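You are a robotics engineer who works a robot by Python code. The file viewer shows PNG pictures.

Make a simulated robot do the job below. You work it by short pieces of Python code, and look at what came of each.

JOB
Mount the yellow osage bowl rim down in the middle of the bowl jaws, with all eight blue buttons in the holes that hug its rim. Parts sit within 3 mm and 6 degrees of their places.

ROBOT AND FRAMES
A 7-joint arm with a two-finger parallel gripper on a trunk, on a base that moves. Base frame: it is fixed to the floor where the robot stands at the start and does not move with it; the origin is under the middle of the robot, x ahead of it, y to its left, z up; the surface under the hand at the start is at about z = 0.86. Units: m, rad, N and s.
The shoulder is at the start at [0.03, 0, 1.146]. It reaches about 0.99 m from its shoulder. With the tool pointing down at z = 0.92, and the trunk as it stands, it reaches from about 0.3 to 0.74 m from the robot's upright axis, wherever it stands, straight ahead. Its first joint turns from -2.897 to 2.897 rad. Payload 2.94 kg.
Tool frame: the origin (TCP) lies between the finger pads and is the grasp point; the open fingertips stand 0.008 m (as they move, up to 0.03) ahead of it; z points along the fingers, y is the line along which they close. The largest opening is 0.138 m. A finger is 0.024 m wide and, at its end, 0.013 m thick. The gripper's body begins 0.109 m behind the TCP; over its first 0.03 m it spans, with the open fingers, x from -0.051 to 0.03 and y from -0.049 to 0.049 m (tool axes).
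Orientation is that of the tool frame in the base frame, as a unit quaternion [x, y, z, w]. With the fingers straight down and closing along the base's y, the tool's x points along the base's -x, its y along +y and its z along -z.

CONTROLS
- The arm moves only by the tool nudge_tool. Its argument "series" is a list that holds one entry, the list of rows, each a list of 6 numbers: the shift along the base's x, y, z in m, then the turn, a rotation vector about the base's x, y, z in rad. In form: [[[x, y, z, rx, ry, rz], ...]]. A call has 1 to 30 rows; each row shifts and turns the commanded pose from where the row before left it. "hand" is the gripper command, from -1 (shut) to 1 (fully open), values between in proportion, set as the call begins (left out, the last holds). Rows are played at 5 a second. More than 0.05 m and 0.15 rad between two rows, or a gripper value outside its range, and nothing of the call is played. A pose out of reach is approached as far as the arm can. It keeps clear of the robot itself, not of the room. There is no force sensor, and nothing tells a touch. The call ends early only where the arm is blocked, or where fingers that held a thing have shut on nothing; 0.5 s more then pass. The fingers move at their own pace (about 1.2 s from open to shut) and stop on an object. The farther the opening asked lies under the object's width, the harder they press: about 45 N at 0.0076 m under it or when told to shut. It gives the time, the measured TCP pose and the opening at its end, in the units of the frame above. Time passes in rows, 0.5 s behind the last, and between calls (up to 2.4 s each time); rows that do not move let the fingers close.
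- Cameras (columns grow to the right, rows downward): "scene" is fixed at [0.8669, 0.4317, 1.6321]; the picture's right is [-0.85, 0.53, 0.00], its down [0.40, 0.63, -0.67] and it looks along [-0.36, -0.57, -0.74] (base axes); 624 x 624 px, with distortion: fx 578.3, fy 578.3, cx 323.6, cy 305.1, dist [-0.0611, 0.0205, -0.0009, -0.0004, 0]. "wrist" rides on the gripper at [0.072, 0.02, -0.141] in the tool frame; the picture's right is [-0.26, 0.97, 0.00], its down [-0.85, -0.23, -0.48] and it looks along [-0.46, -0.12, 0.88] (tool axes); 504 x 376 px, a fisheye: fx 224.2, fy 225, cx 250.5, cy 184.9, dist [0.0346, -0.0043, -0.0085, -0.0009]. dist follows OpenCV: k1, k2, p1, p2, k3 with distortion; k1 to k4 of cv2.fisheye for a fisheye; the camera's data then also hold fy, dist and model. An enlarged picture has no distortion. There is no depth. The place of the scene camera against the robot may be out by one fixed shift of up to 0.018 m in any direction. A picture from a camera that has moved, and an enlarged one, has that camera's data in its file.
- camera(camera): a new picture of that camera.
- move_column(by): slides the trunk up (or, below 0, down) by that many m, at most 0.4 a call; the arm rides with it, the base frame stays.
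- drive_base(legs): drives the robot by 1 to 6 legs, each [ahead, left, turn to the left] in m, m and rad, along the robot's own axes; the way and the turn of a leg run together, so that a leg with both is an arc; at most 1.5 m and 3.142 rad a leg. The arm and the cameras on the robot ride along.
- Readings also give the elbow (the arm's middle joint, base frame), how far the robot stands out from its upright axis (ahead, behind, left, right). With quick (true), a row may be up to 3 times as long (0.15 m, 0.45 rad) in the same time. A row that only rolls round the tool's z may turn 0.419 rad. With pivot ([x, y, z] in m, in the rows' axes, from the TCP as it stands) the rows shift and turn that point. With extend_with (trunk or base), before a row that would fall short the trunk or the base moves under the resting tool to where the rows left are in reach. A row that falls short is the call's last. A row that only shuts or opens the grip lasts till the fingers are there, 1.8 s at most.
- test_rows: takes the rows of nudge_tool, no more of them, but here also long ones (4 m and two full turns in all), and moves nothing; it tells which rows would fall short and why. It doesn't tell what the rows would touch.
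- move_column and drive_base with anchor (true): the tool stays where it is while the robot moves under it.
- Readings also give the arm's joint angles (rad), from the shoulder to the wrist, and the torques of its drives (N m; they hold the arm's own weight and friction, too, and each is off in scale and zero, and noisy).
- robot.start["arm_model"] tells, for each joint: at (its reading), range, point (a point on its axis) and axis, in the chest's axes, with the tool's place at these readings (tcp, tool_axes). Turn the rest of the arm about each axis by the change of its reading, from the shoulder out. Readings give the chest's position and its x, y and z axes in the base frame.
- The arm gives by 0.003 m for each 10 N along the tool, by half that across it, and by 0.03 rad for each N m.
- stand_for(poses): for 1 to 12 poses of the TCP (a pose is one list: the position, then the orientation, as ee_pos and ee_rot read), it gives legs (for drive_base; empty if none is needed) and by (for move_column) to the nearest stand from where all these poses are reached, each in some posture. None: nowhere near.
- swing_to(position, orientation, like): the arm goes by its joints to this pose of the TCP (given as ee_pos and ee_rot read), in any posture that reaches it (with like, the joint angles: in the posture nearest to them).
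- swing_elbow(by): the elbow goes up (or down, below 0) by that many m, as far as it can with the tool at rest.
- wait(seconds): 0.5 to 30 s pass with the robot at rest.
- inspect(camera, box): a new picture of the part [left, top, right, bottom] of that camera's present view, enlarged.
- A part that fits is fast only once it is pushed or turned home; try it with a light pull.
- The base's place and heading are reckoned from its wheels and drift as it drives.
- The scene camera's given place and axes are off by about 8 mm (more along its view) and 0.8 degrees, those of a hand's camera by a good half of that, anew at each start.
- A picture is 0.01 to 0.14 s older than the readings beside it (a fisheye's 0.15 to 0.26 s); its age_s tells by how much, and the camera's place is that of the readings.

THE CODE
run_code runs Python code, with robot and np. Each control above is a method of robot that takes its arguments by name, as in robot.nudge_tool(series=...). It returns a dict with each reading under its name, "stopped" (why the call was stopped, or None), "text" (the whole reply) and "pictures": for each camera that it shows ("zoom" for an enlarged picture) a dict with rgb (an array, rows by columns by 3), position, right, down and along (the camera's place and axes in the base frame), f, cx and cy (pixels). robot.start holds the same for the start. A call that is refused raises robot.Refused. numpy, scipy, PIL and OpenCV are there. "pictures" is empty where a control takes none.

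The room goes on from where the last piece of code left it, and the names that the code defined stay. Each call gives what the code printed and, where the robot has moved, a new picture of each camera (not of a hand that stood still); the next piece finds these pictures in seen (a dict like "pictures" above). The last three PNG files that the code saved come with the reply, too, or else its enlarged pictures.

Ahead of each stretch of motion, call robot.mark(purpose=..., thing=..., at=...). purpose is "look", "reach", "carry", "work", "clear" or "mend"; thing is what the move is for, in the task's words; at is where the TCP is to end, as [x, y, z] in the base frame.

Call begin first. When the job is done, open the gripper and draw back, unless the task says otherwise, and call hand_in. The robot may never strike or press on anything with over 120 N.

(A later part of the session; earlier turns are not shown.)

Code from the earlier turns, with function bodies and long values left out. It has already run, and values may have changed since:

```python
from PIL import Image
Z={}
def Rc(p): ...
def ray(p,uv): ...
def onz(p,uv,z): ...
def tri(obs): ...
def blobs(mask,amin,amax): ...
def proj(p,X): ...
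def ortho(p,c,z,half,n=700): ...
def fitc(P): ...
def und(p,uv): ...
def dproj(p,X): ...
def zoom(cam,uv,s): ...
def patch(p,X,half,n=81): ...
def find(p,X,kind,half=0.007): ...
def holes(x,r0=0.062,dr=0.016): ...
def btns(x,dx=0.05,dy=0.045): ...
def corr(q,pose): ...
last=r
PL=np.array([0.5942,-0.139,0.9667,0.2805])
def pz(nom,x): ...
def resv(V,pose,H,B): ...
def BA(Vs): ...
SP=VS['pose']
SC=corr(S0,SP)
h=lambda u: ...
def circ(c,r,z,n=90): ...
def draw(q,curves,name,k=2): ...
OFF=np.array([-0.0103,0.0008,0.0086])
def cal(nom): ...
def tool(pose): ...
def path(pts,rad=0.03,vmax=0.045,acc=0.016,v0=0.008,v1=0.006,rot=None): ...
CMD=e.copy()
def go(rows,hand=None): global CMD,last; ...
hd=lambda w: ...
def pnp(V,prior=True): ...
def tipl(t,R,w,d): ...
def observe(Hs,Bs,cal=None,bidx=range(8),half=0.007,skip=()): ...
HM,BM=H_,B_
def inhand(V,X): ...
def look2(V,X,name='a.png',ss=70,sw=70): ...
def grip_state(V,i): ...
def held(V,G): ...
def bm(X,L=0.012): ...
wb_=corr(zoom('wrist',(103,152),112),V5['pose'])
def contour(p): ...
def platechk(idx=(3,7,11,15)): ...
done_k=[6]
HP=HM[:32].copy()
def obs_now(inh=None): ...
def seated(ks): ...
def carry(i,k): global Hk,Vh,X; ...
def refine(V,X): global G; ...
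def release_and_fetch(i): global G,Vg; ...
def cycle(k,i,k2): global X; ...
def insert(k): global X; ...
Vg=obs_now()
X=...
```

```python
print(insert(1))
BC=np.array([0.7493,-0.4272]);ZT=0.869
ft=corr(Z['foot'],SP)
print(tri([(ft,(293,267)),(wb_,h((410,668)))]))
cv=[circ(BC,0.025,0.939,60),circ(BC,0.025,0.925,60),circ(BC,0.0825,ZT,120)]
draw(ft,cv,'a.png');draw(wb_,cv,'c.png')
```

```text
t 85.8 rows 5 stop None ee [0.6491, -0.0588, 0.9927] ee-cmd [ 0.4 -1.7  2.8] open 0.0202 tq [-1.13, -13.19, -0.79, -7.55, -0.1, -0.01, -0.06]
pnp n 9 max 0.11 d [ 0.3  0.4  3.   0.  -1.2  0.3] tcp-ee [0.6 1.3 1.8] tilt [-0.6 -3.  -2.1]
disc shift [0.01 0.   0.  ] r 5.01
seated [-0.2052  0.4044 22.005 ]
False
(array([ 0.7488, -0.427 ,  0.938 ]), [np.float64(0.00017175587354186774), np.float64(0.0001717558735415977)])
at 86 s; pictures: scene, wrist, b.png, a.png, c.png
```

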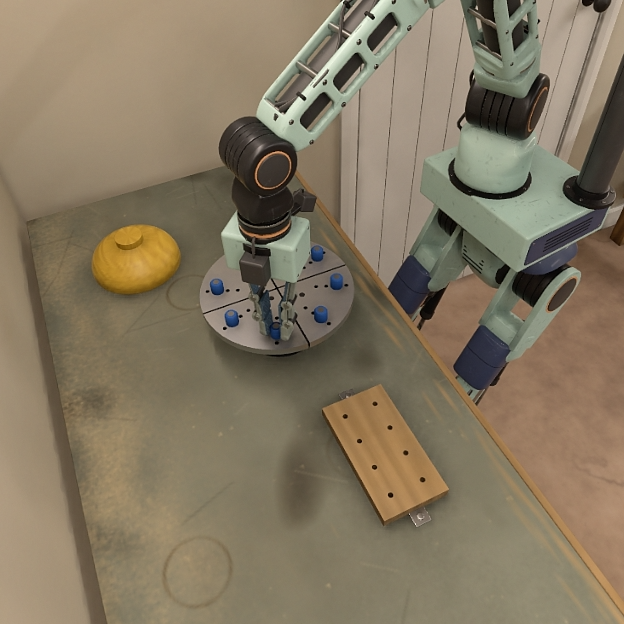

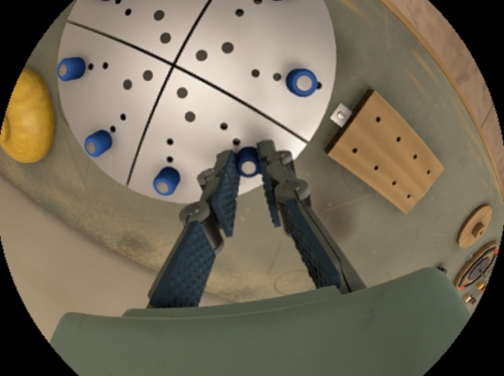

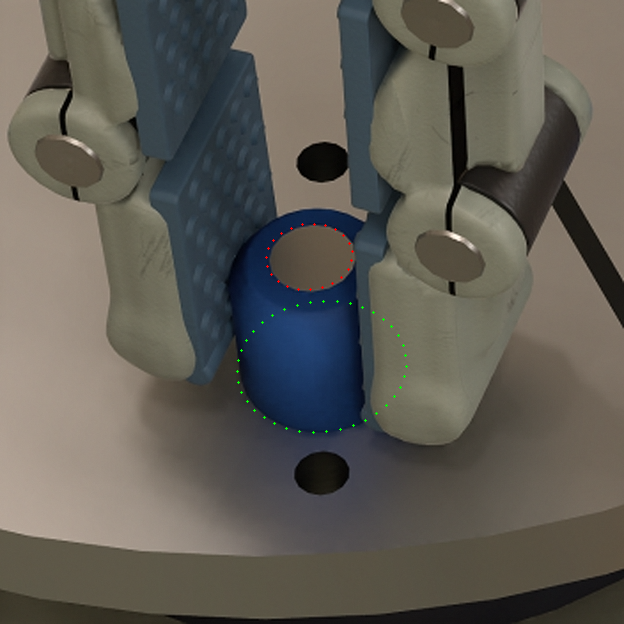

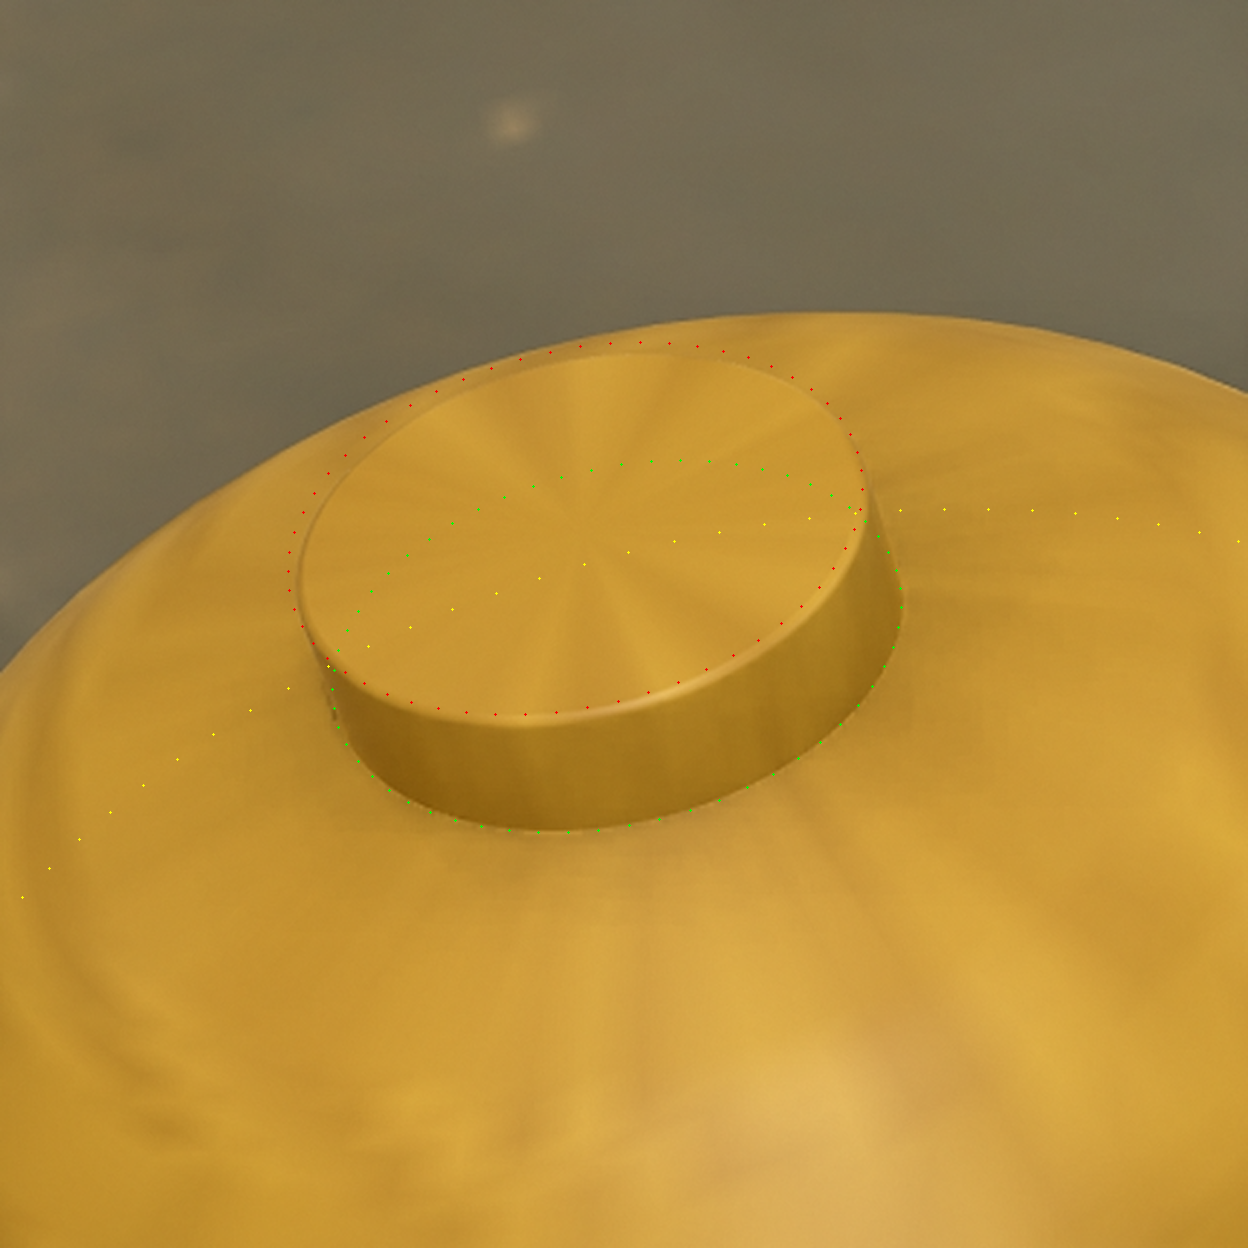

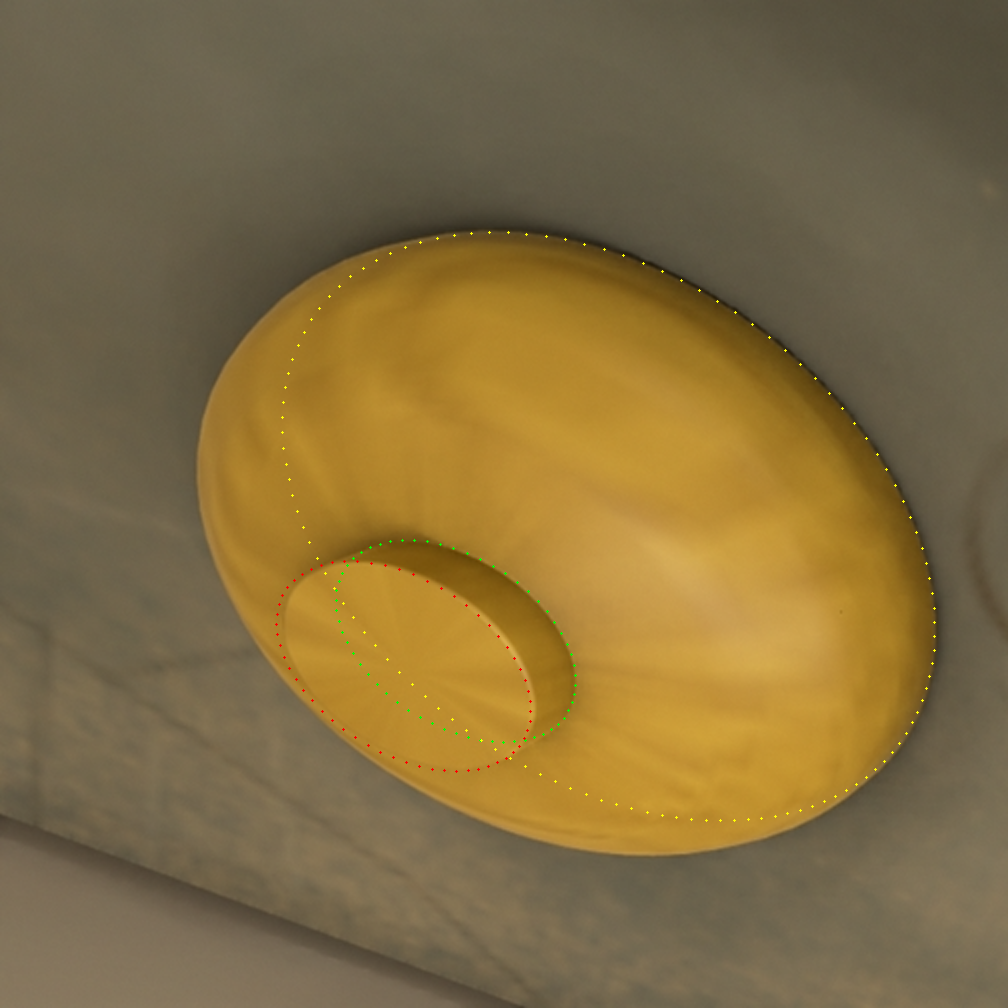

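```python
done_k.append(1);BC=np.array([0.7491,-0.4271])
robot.mark(purpose='clear',thing='blue button',at=(CMD+[0,0,0.04]).tolist())
go([[0,0,0]],hand=hd(0.036))
end=np.r_[BC,0.956]-OFF-np.array([0.0012,-0.0012,0]);zc=CMD[2]+0.06
rows=path([CMD,[CMD[0],CMD[1],zc],[end[0],end[1],zc],end],rad=[0.035,0.06],v1=0.004)
tt=robot.test_rows(series=[rows.tolist()])['text'];print(tt)
if tt.startswith('every'):
    robot.mark(purpose='reach',thing='yellow osage bowl',at=end.tolist())
    go(np.vstack([rows,np.zeros((2,6))]),hand=hd(0.068))
    seated(done_k)
    Vb=observe(HP,BM,cal,bidx=[],skip=[4*j+2 for j in done_k]);print(len(Vb['obs']))
    if len(Vb['obs']):pnp(Vb)
    else:Vb['pose']=cal(Vb['nom']);Vb['tool']=tool(Vb['pose'])
    t,R=Vb['tool'];print(t-np.r_[BC,0.925])
    fs=corr(zoom('scene',dproj(SC,np.r_[BC,0.935])[0],60),SP);fw=corr(zoom('wrist',(250,165),130),Vb['pose'])
    cv=[circ(BC,0.025,0.938,60),circ(BC,0.025,0.925,60)]+tipl(t,R,last['opening'],0.027)
    draw(fs,cv,'a.png');draw(fw,cv,'b.png')
```

```text
t 86.4 rows 1 stop None ee [0.6495, -0.0572, 0.9898] ee-cmd [ 0.8 -0.1 -0.1] open 0.0354 tq [-0.46, -15.39, -0.95, -8.4, -0.04, 0.15, -0.11]
every row is in reach
t 90.1 rows 18 stop None ee [0.7573, -0.4289, 0.9475] ee-cmd [-0.9 -2.2  0.1] open 0.0675 tq [-0.83, -23.61, -1.39, -9.36, -0.1, 0.15, -0.12]
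hole 6 [-0.12  0.19]
hole 5 [-0.15  0.21]
hole 7 [-0.47 -0.23]
hole 4 [-0.24 -0.22]
hole 0 [ 0.24 -0.01]
hole 3 [-0.48 -0.21]
hole 2 [0.15 0.22]
hole 1 [-0.17  0.2 ]
0
[-0.     -0.0016  0.0308]
at 90 s; pictures: scene, wrist, a.png, b.png
```

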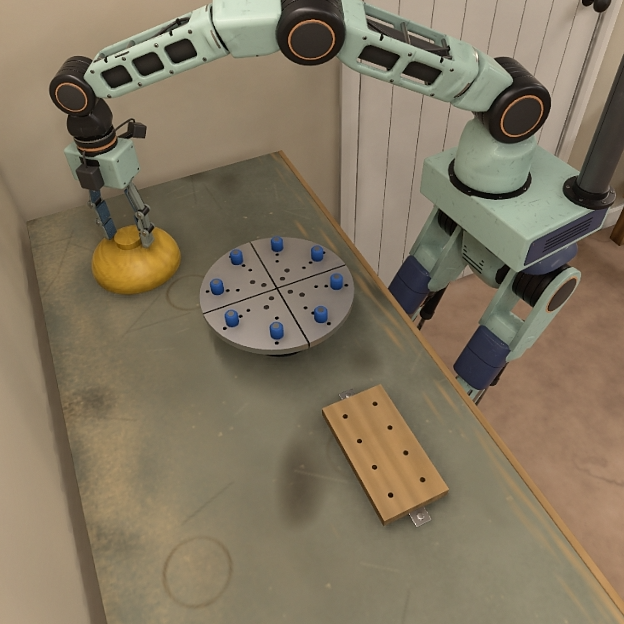

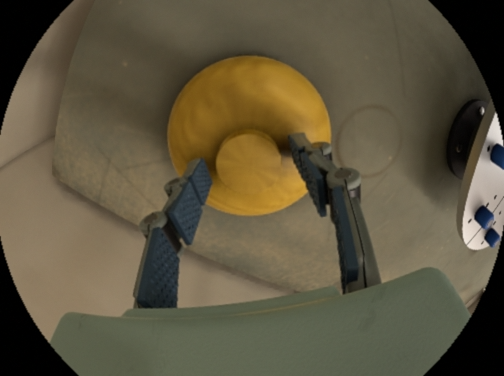

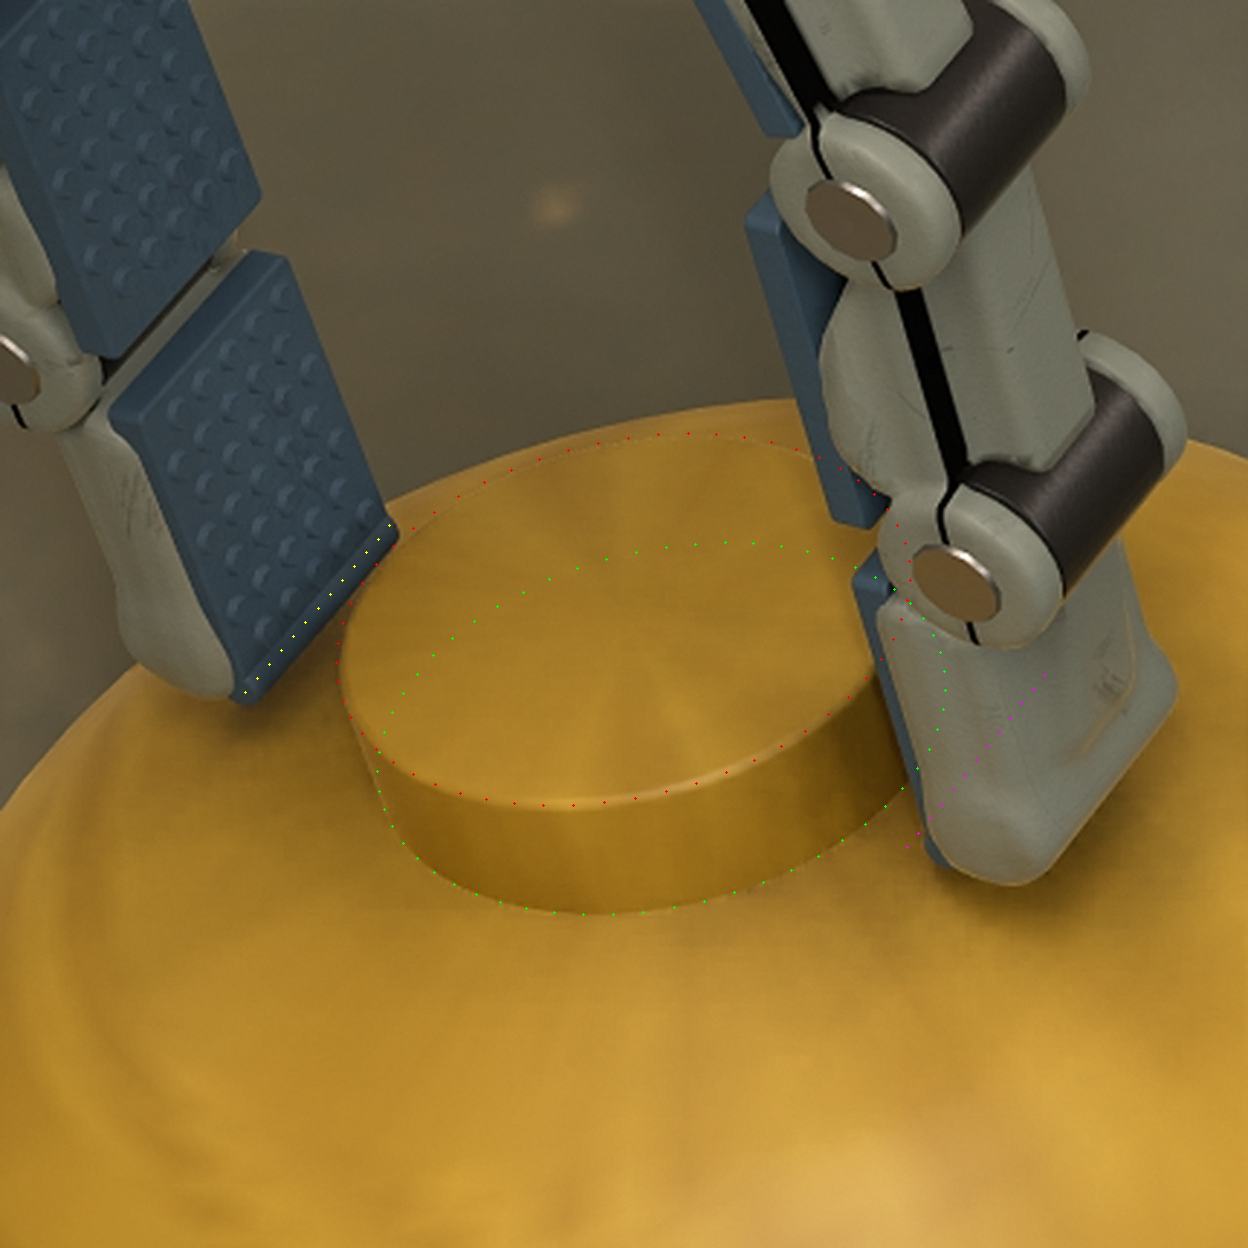

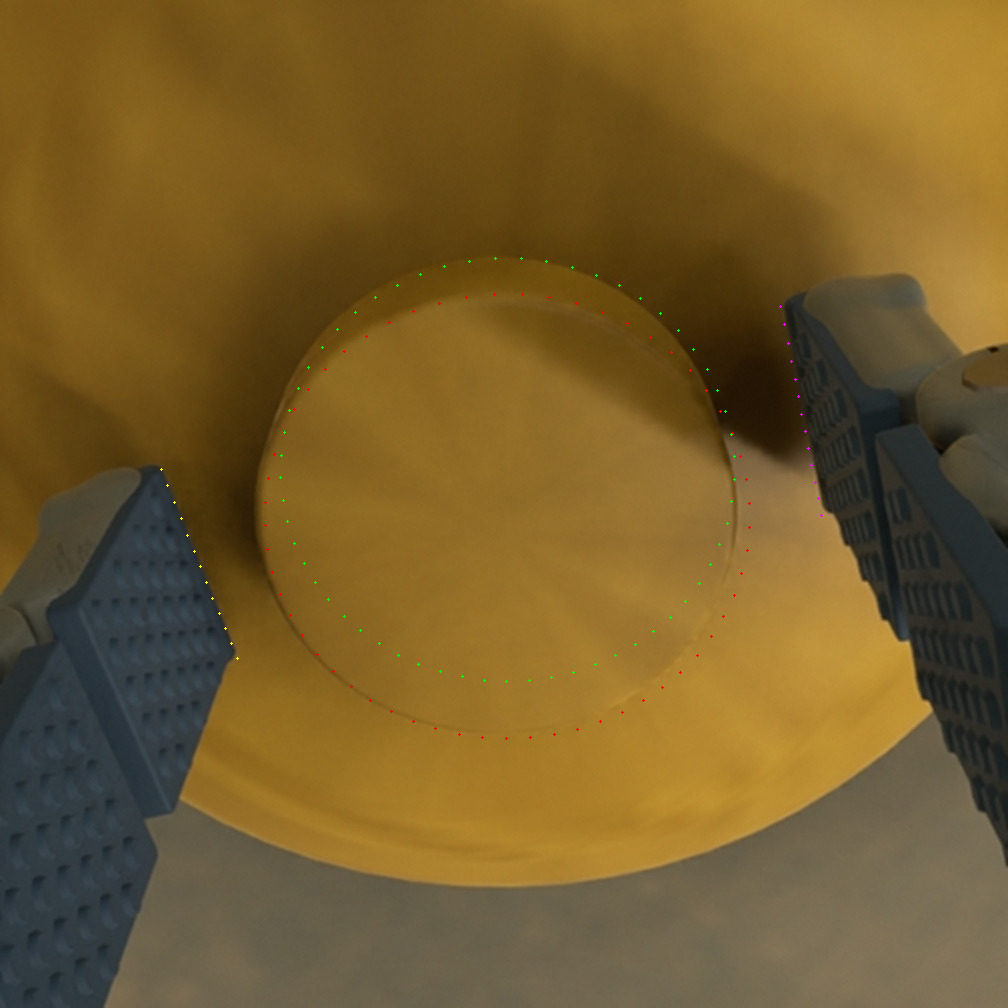

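```python
go([[0,0,0]],hand=-1)
wg=zoom('wrist',(250,150),190);wgf=zoom('wrist',(250,165),110)
if 0.045<last['opening']<0.052:
    hz=0.028
    end=CMD+np.r_[PL[:2]-BC,PL[2]+hz-ZT]+[-0.0003,0,0];zc=end[2]+0.022
    rows=path([CMD,[CMD[0],CMD[1],zc],[end[0],end[1],zc],end],rad=[0.075,0.02],vmax=0.035,acc=0.010,v0=0.004,v1=0.003)
    tt=robot.test_rows(series=[rows.tolist()])['text'];print(tt,len(rows))
    if tt.startswith('every'):
        robot.mark(purpose='carry',thing='yellow osage bowl',at=(end-[0,0,hz]).tolist())
        go(np.vstack([rows,np.zeros((3,6))]))
        PC=np.r_[PL[:2],PL[2]]
        q=corr(zoom('scene',dproj(SC,PC+[0,0,0.04])[0],150),SP)
        draw(q,[circ(PC,0.0825,PC[2]+hz,120),circ(PC,0.025,PC[2]+hz+0.056,60),circ(PC,0.025,PC[2]+hz+0.069,60)],'a.png')
        wh=zoom('wrist',(250,150),190)
        Image.fromarray(np.hstack([wg['rgb'],wh['rgb']])).save('b.png')
```

```text
t 91.2 rows 1 stop None ee [0.7572, -0.4288, 0.9476] ee-cmd [-1.  -2.1  0.2] open 0.0497 tq [-0.68, -23.1, -1.45, -9.62, -0.1, 0.1, -0.17]
every row is in reach 19
t 95.7 rows 22 stop None ee [0.6029, -0.1402, 1.0741] ee-cmd [-0.1 -1.6  1. ] open 0.0497 tq [-0.82, -13.61, -0.27, -10.05, -0.09, 0.34, -0.12]
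at 96 s; pictures: scene, wrist, a.png, b.png
```

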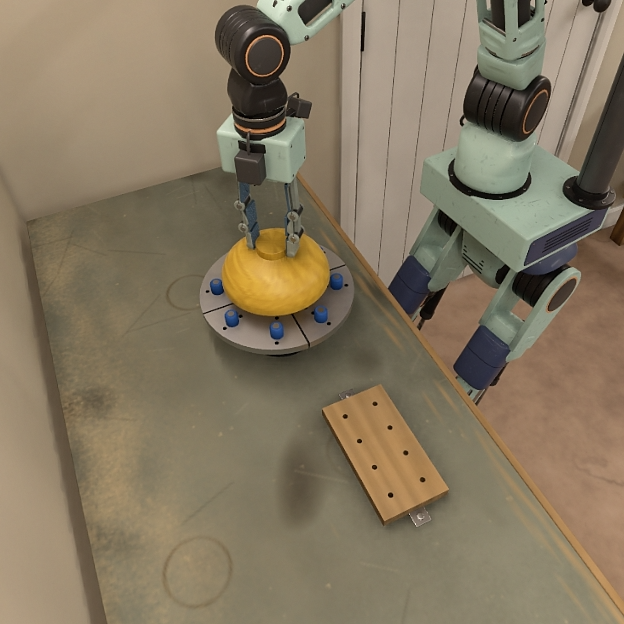

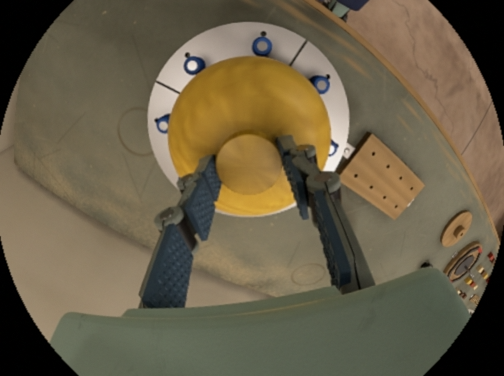

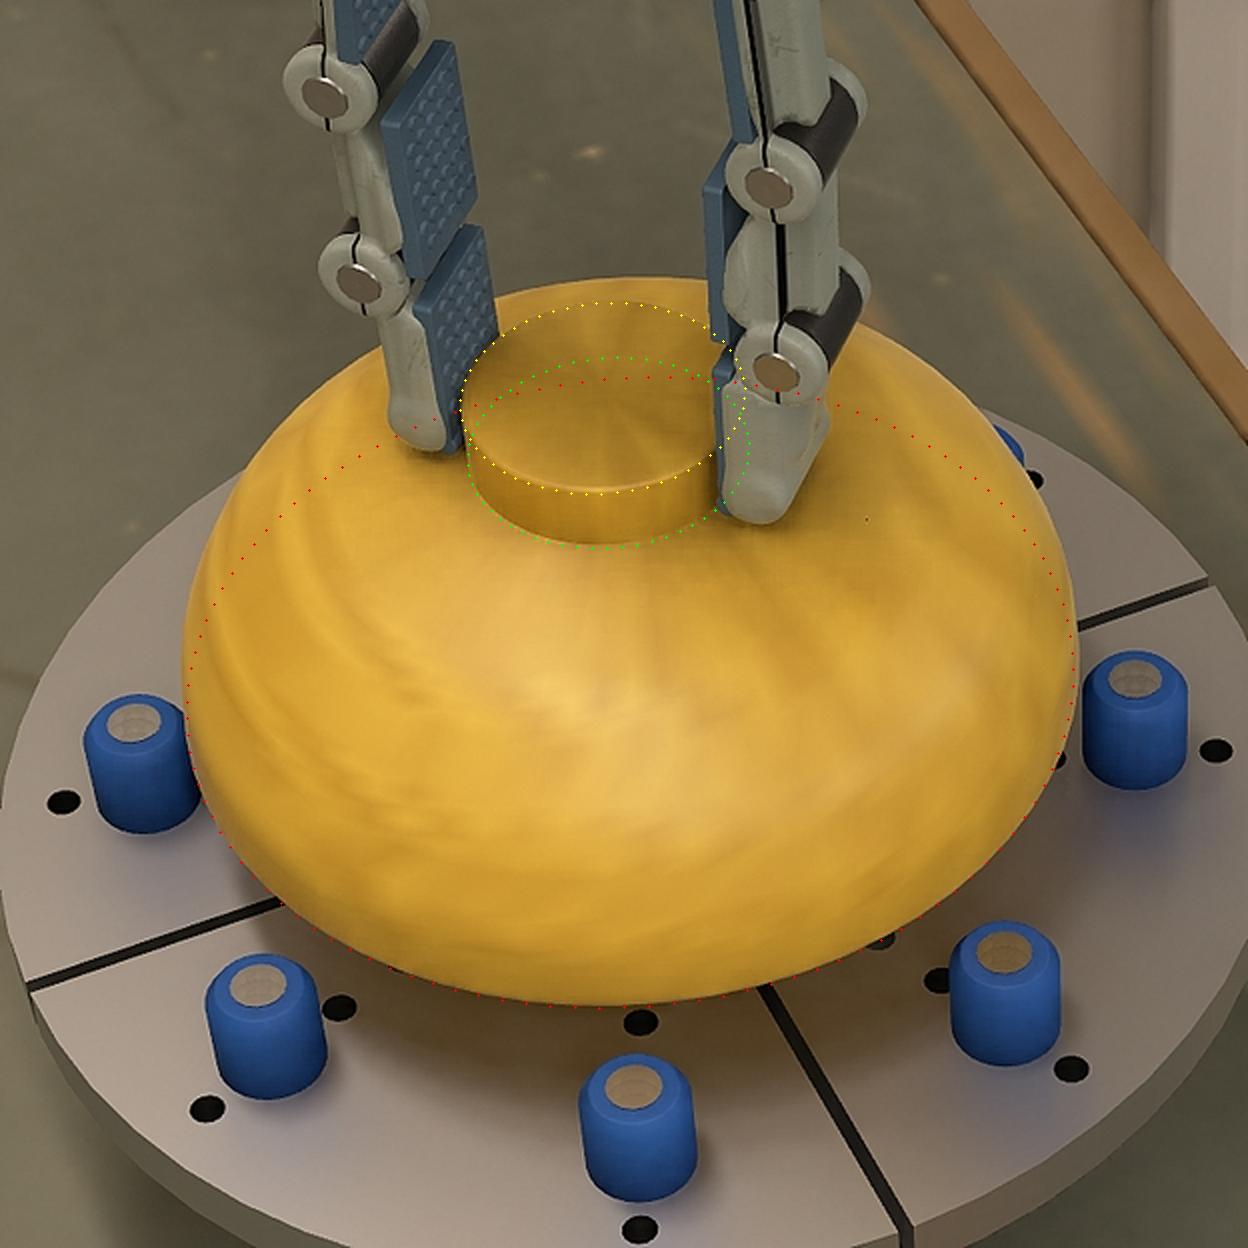

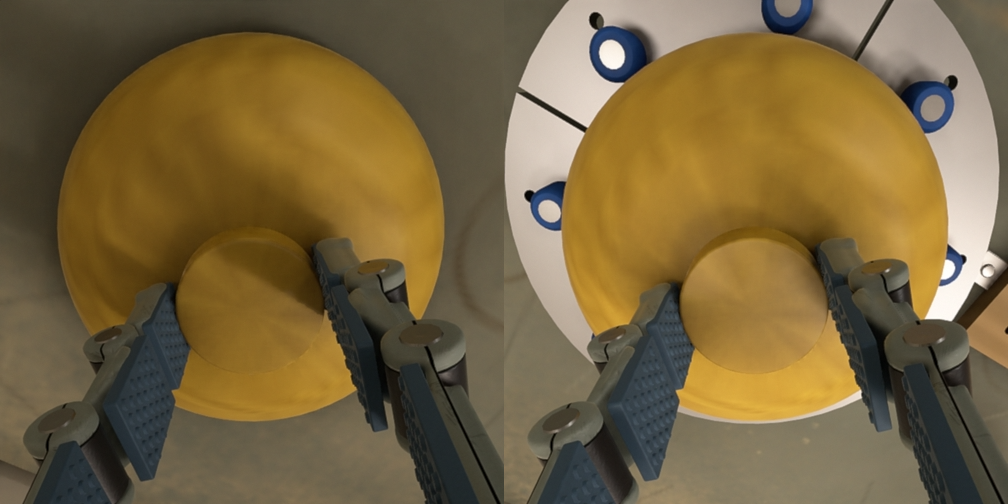

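```python
BT=HP[2::4]+[0,0,0.0202]
BM_rack=BM.copy();BM=BT
Vw=pnp(observe(HP[:0],BT,cal));print([(o[0],o[1]) for o in Vw['obs']])
whc=corr(wh,Vw['pose'])
def rimfit(p,z,lim=0.02):
    P=np.array([onz(p,u,z) for u in contour(p)]);u=p['position'][:2]-PC[:2];u/=np.linalg.norm(u)
    P=P[((P[:,:2]-PC[:2])@u>lim)&(abs(np.linalg.norm(P[:,:2]-PC[:2],axis=1)-0.083)<0.006)];x,s=fitc(P);return np.round((x-np.r_[PC[:2],0])*1e3,2),round(s*1e3,2)
for dz in (0.027,0.028,0.029,0.030):print(dz,rimfit(q,PC[2]+dz),rimfit(whc,PC[2]+dz,0.03))
print((Vw['tool'][0]-PC)*1e3)
draw(whc,[circ(PC,0.0825,PC[2]+0.0285,120),circ(PC,0.025,PC[2]+0.0285+0.069,60)]+[circ(b,0.005,b[2],16) for b in BT],'a.png')
```

```text
pnp n 3 max 0.21 d [ 0.7  0.3  0.1 -0.4 -1.7 -2.8] tcp-ee [2.  1.1 1. ] tilt [-1.1  1.7 -5.7]
[('b', 3), ('b', 5), ('b', 4)]
0.027 (array([ 0.77,  1.98, 80.95]), np.float64(2.3)) (array([ 4.72,  3.02, 87.44]), np.float64(0.12))
0.028 (array([ 0.83,  2.22, 81.16]), np.float64(2.07)) (array([ 4.43,  2.89, 87.05]), np.float64(0.12))
0.029 (array([ 0.95,  2.62, 81.31]), np.float64(1.8)) (array([ 4.14,  2.76, 86.67]), np.float64(0.12))
0.03 (array([ 1.17,  3.16, 81.38]), np.float64(1.47)) (array([ 3.84,  2.63, 86.28]), np.float64(0.12))
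[  0.3722   0.6924 116.9501]
at 96 s; pictures: a.png
```

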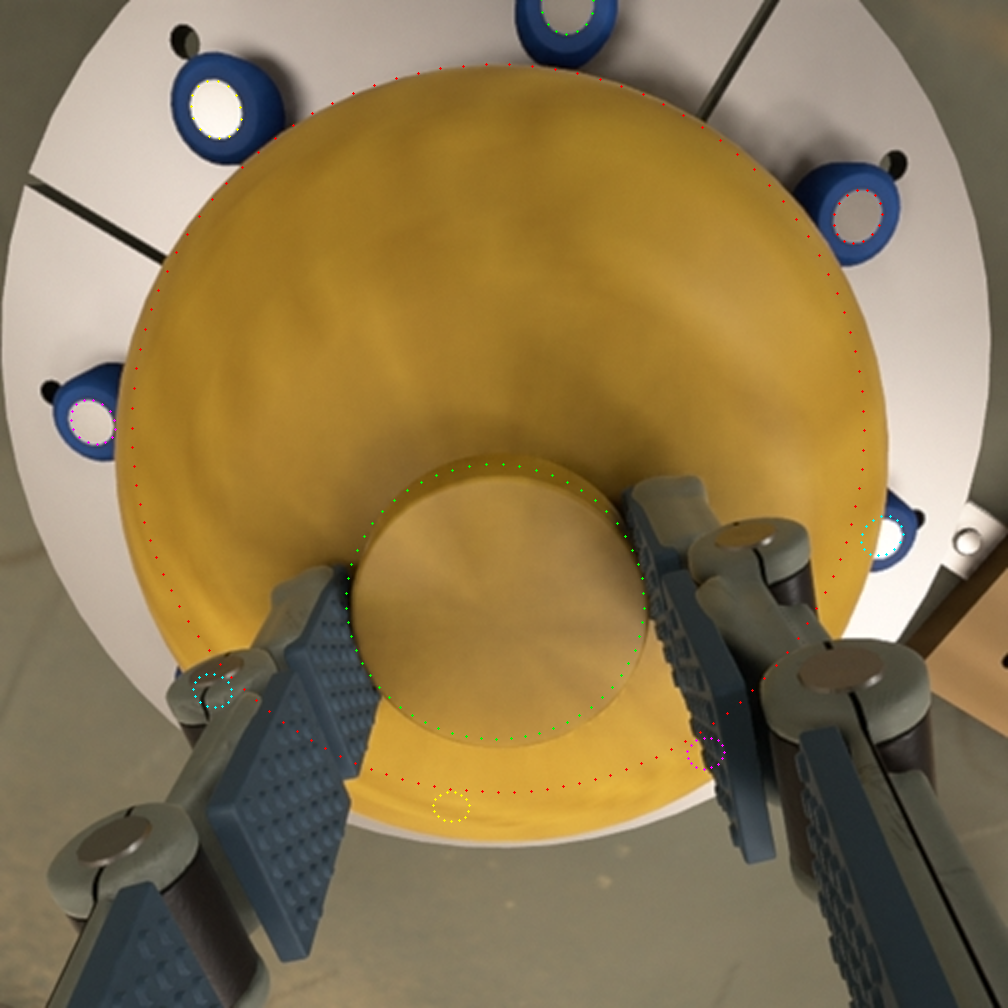

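```python
go([[-0.0006,-0.0008,-0.003],[0,0,-0.005],[0,-0.0001,-0.006],[0,0,-0.0065],[0,0,-0.0055],[0,0,-0.0035],[0,0,-0.0018],[0,0,0]])
q=corr(zoom('scene',dproj(SC,PC+[0,0,0.02])[0],150),SP)
draw(q,[circ(PC,0.0825,PC[2],120),circ(PC,0.025,PC[2]+0.056,60),circ(PC,0.025,PC[2]+0.069,60)],'a.png')
Vw=pnp(observe(HP[:0],BT,cal));print((Vw['tool'][0]-PC)*1e3)
```

```text
t 97.4 rows 8 stop None ee [0.6023, -0.1415, 1.0446] ee-cmd [-0.1 -2.   2.8] open 0.0497 tq [-0.48, -9.71, -0.19, -7.27, 0.18, 0.67, -0.27]
pnp n 5 max 1.15 d [ 1.   2.1 -0.4 -4.   1.9 -0.5] tcp-ee [1.1 1.9 0.5] tilt [-5.1 -0.5 -3.8]
[-1.0669  0.2137 87.0248]
at 97 s; pictures: scene, wrist, a.png
```

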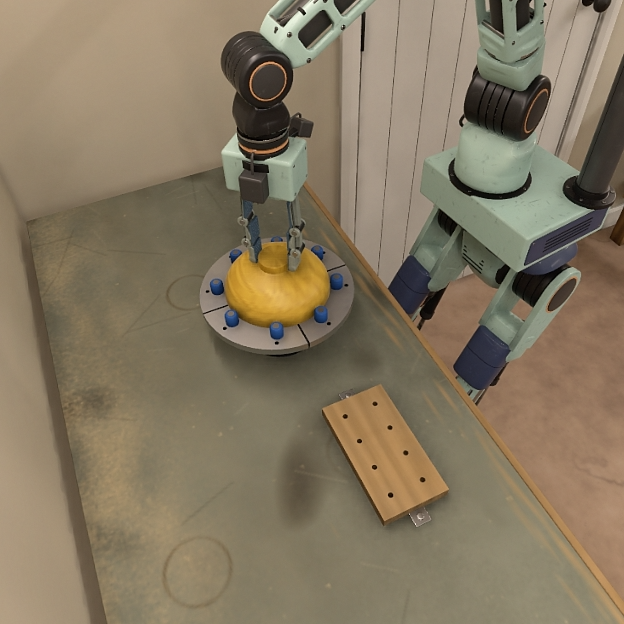

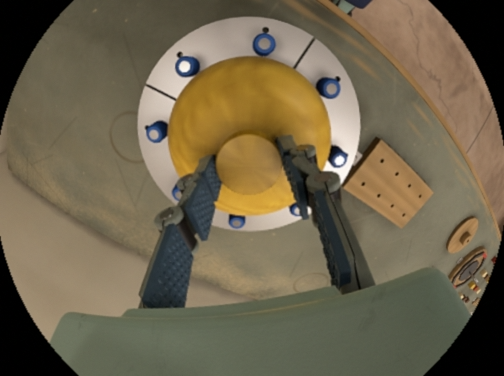

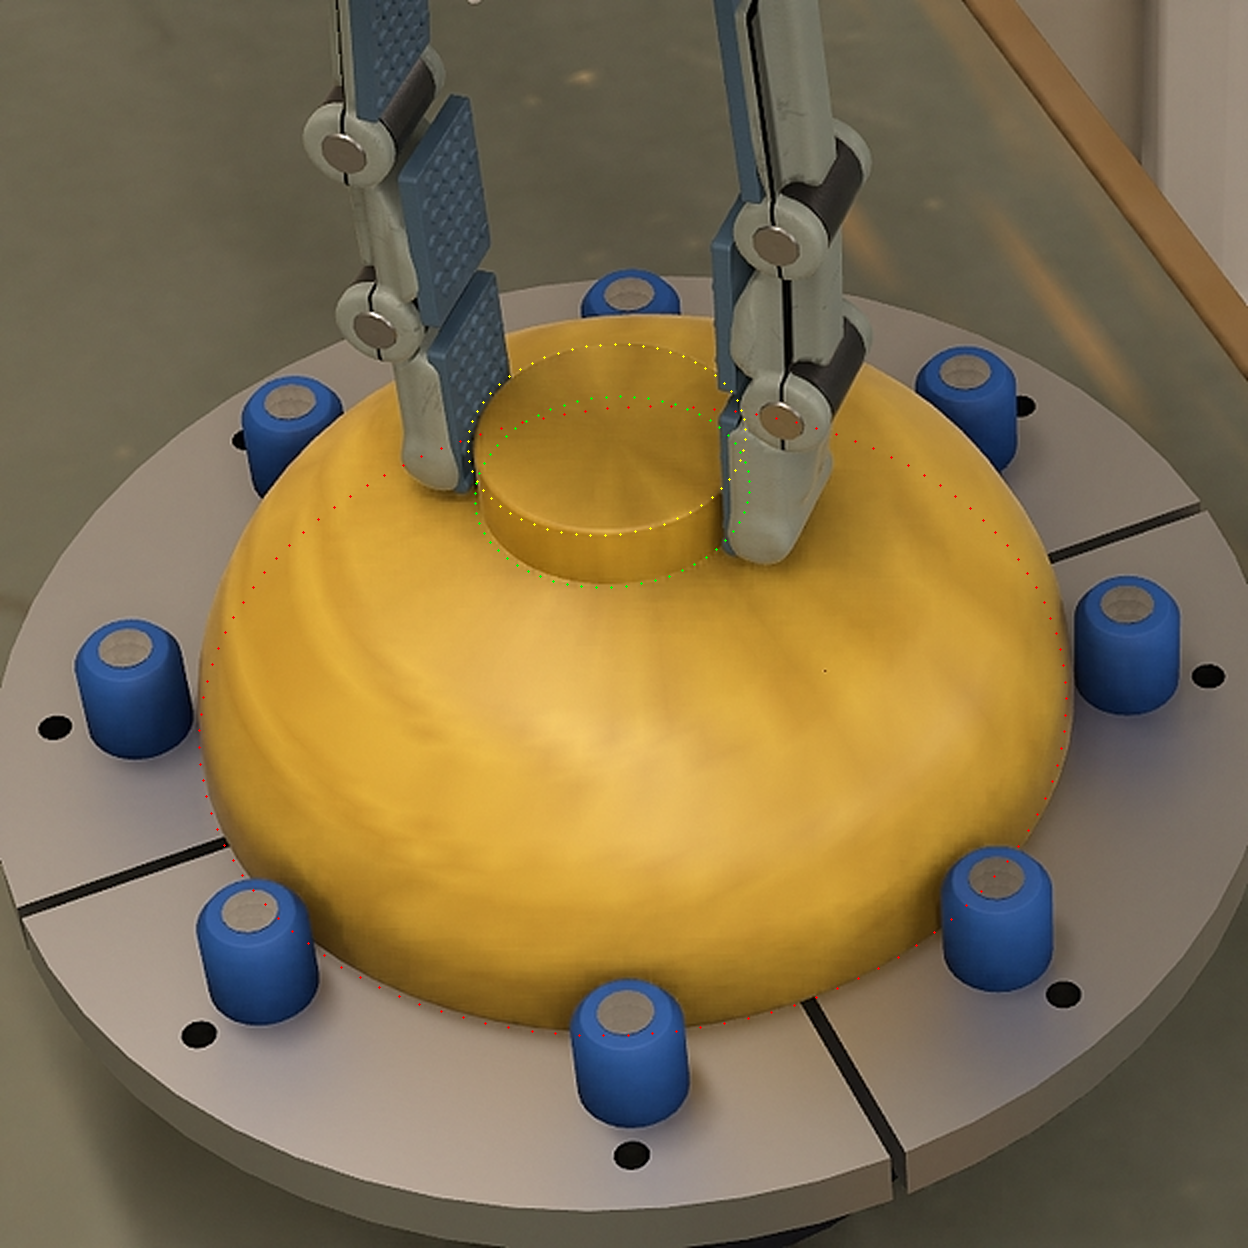

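```python
end=CMD+[-0.05,0,0.12]
robot.mark(purpose='clear',thing='yellow osage bowl',at=end.tolist())
rows=path([CMD,CMD+[0,0,0.06],end],rad=0.035,v0=0.005)
go(np.vstack([[0,0,0.001,0,0,0],np.zeros((2,6)),rows,np.zeros((2,6))]),hand=hd(0.10))
seated(range(8));platechk()
q=corr(zoom('scene',dproj(SC,PC+[0,0,0.02])[0],160),SP)
draw(q,[circ(PC,0.0825,PC[2],120),circ(PC,0.025,PC[2]+0.069,60)],'a.png')
Vw=pnp(observe(HP[:0],BT,cal));print([(o[1]) for o in Vw['obs']])
w=corr(zoom('wrist',dproj(corr(Vw['w'],Vw['pose']),PC)[0],160),Vw['pose'])
draw(w,[circ(PC,0.0825,PC[2],120),circ(PC,0.025,PC[2]+0.069,60)]+[circ(b,0.005,b[2],12) for b in BT],'b.png')
```

```text
t 100.6 rows 12 stop None ee [0.5522, -0.1386, 1.1623] ee-cmd [-0.2  0.9 -0.5] open 0.1007 tq [-0.68, -8.74, -0.01, -10.12, -0.04, 0.36, -0.19]
hole 0 [ 0.25 -0.01]
hole 1 [-0.17  0.21]
hole 2 [0.15 0.22]
hole 3 [-0.47 -0.2 ]
hole 4 [-0.24 -0.22]
hole 5 [-0.15  0.21]
hole 6 [-0.12  0.19]
hole 7 [-0.47 -0.22]
plate [array([0.02, 0.  ]), array([-0.02, -0.05]), array([ 0.03, -0.02]), array([ 0.03, -0.02])]
pnp n 7 max 1.13 d [ 0.5  1.6  1.5 -2.1  1.8 -2.6] tcp-ee [ 1.3 -0.2  1.8] tilt [-2.1 -0.4 -4.7]
[1, 0, 2, 3, 6, 4, 5]
at 101 s; pictures: scene, wrist, a.png, b.png
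```

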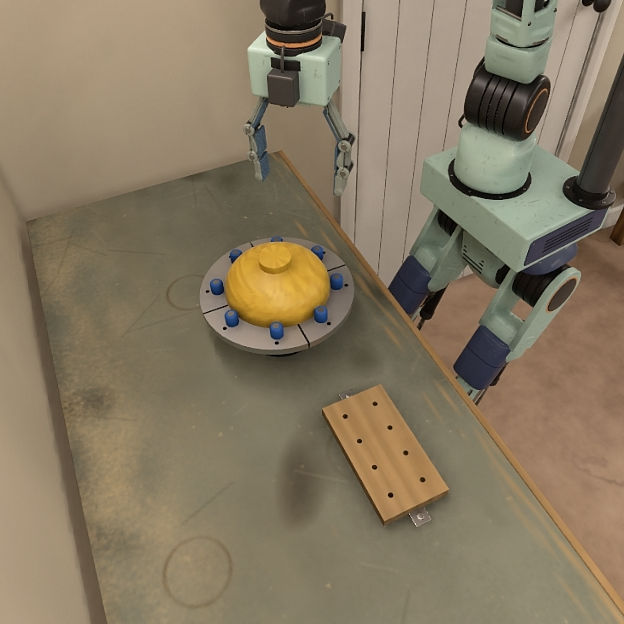

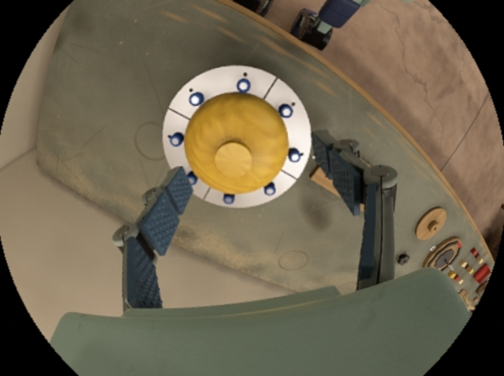

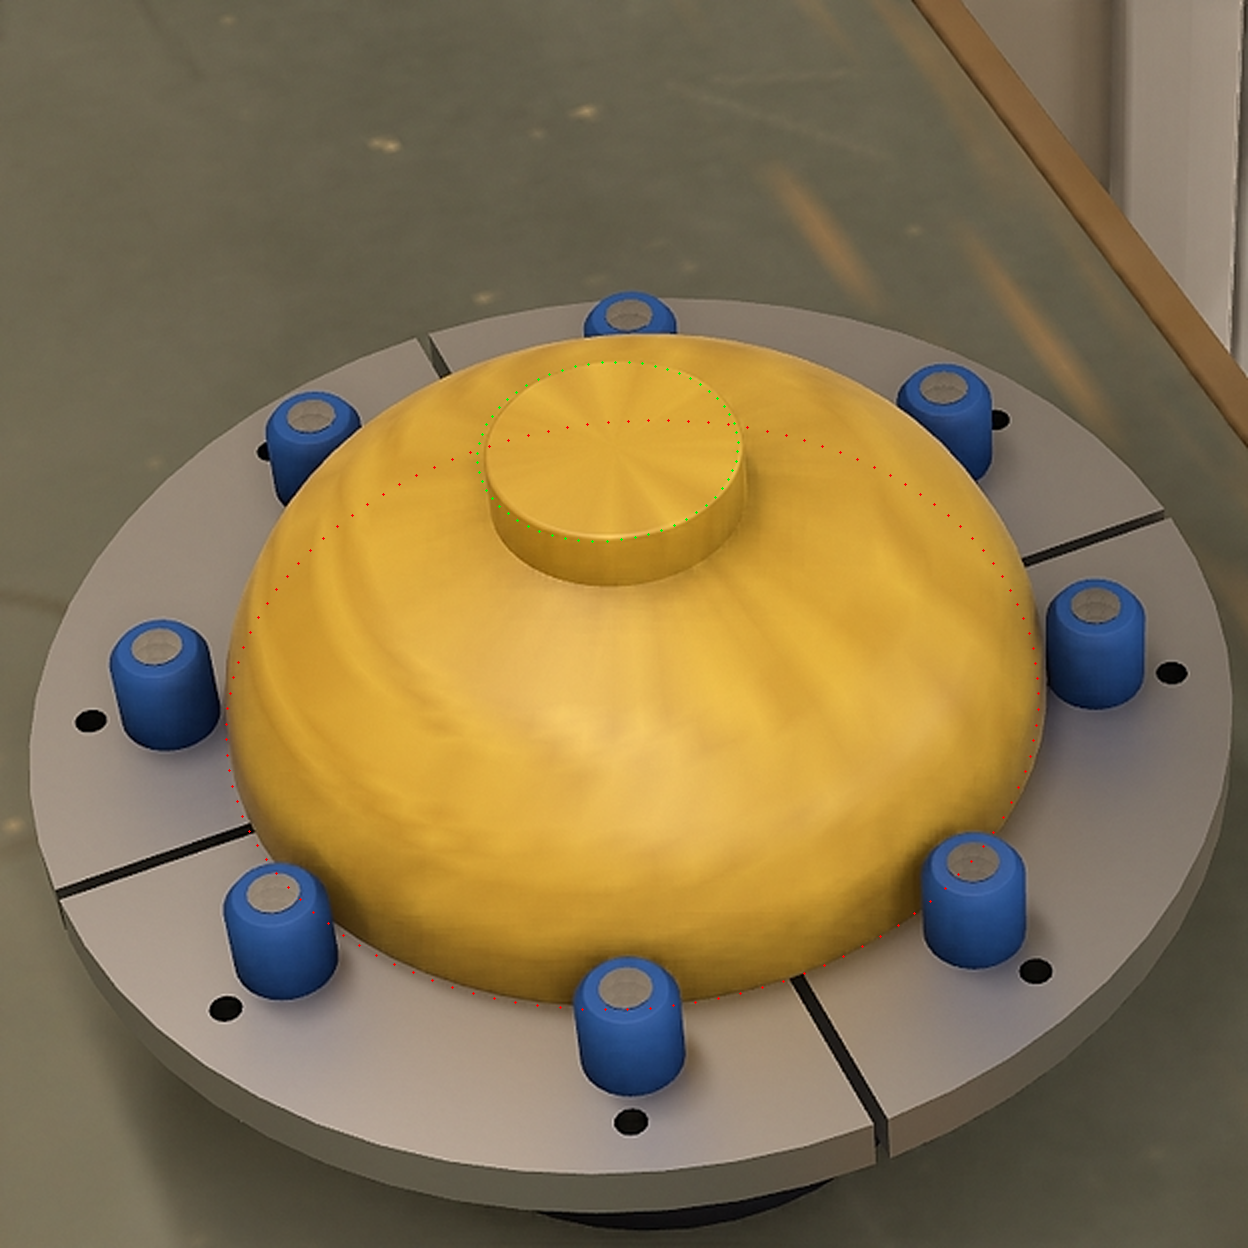

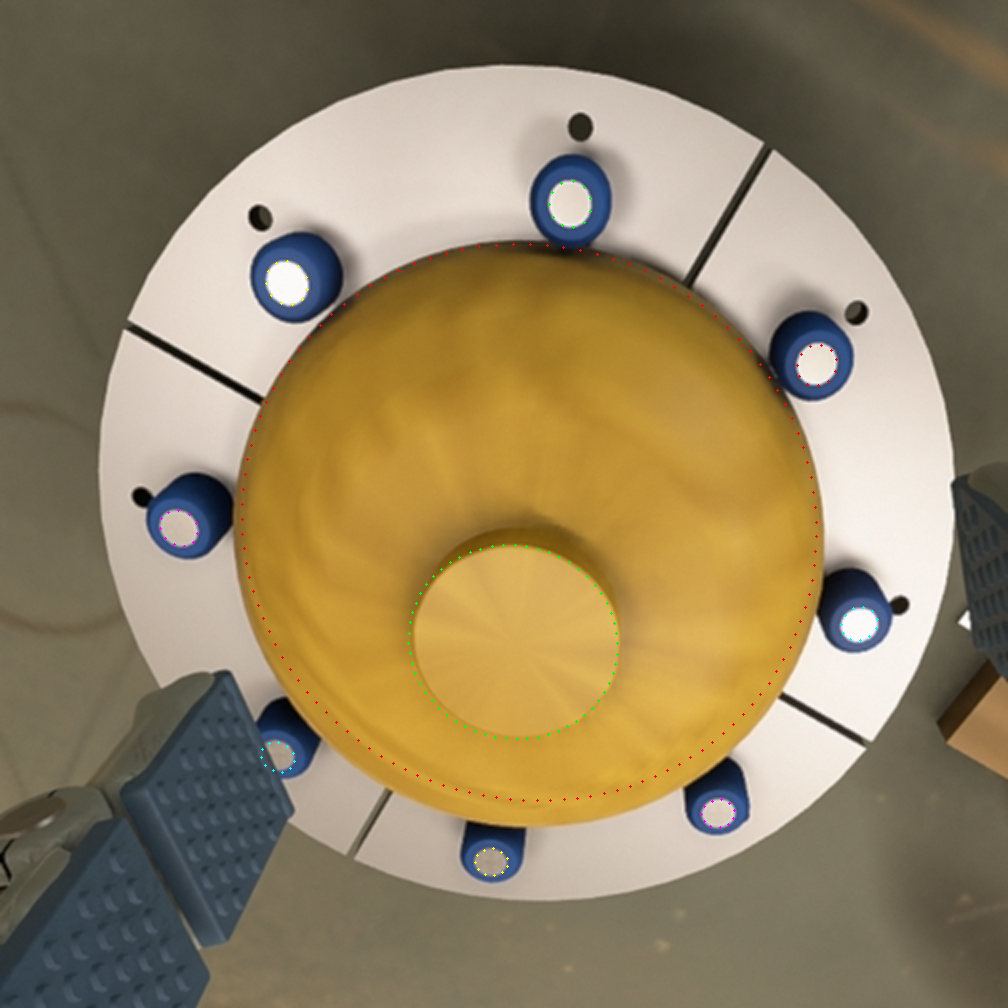

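Request:
hand_in()

```text
Handed in.
```

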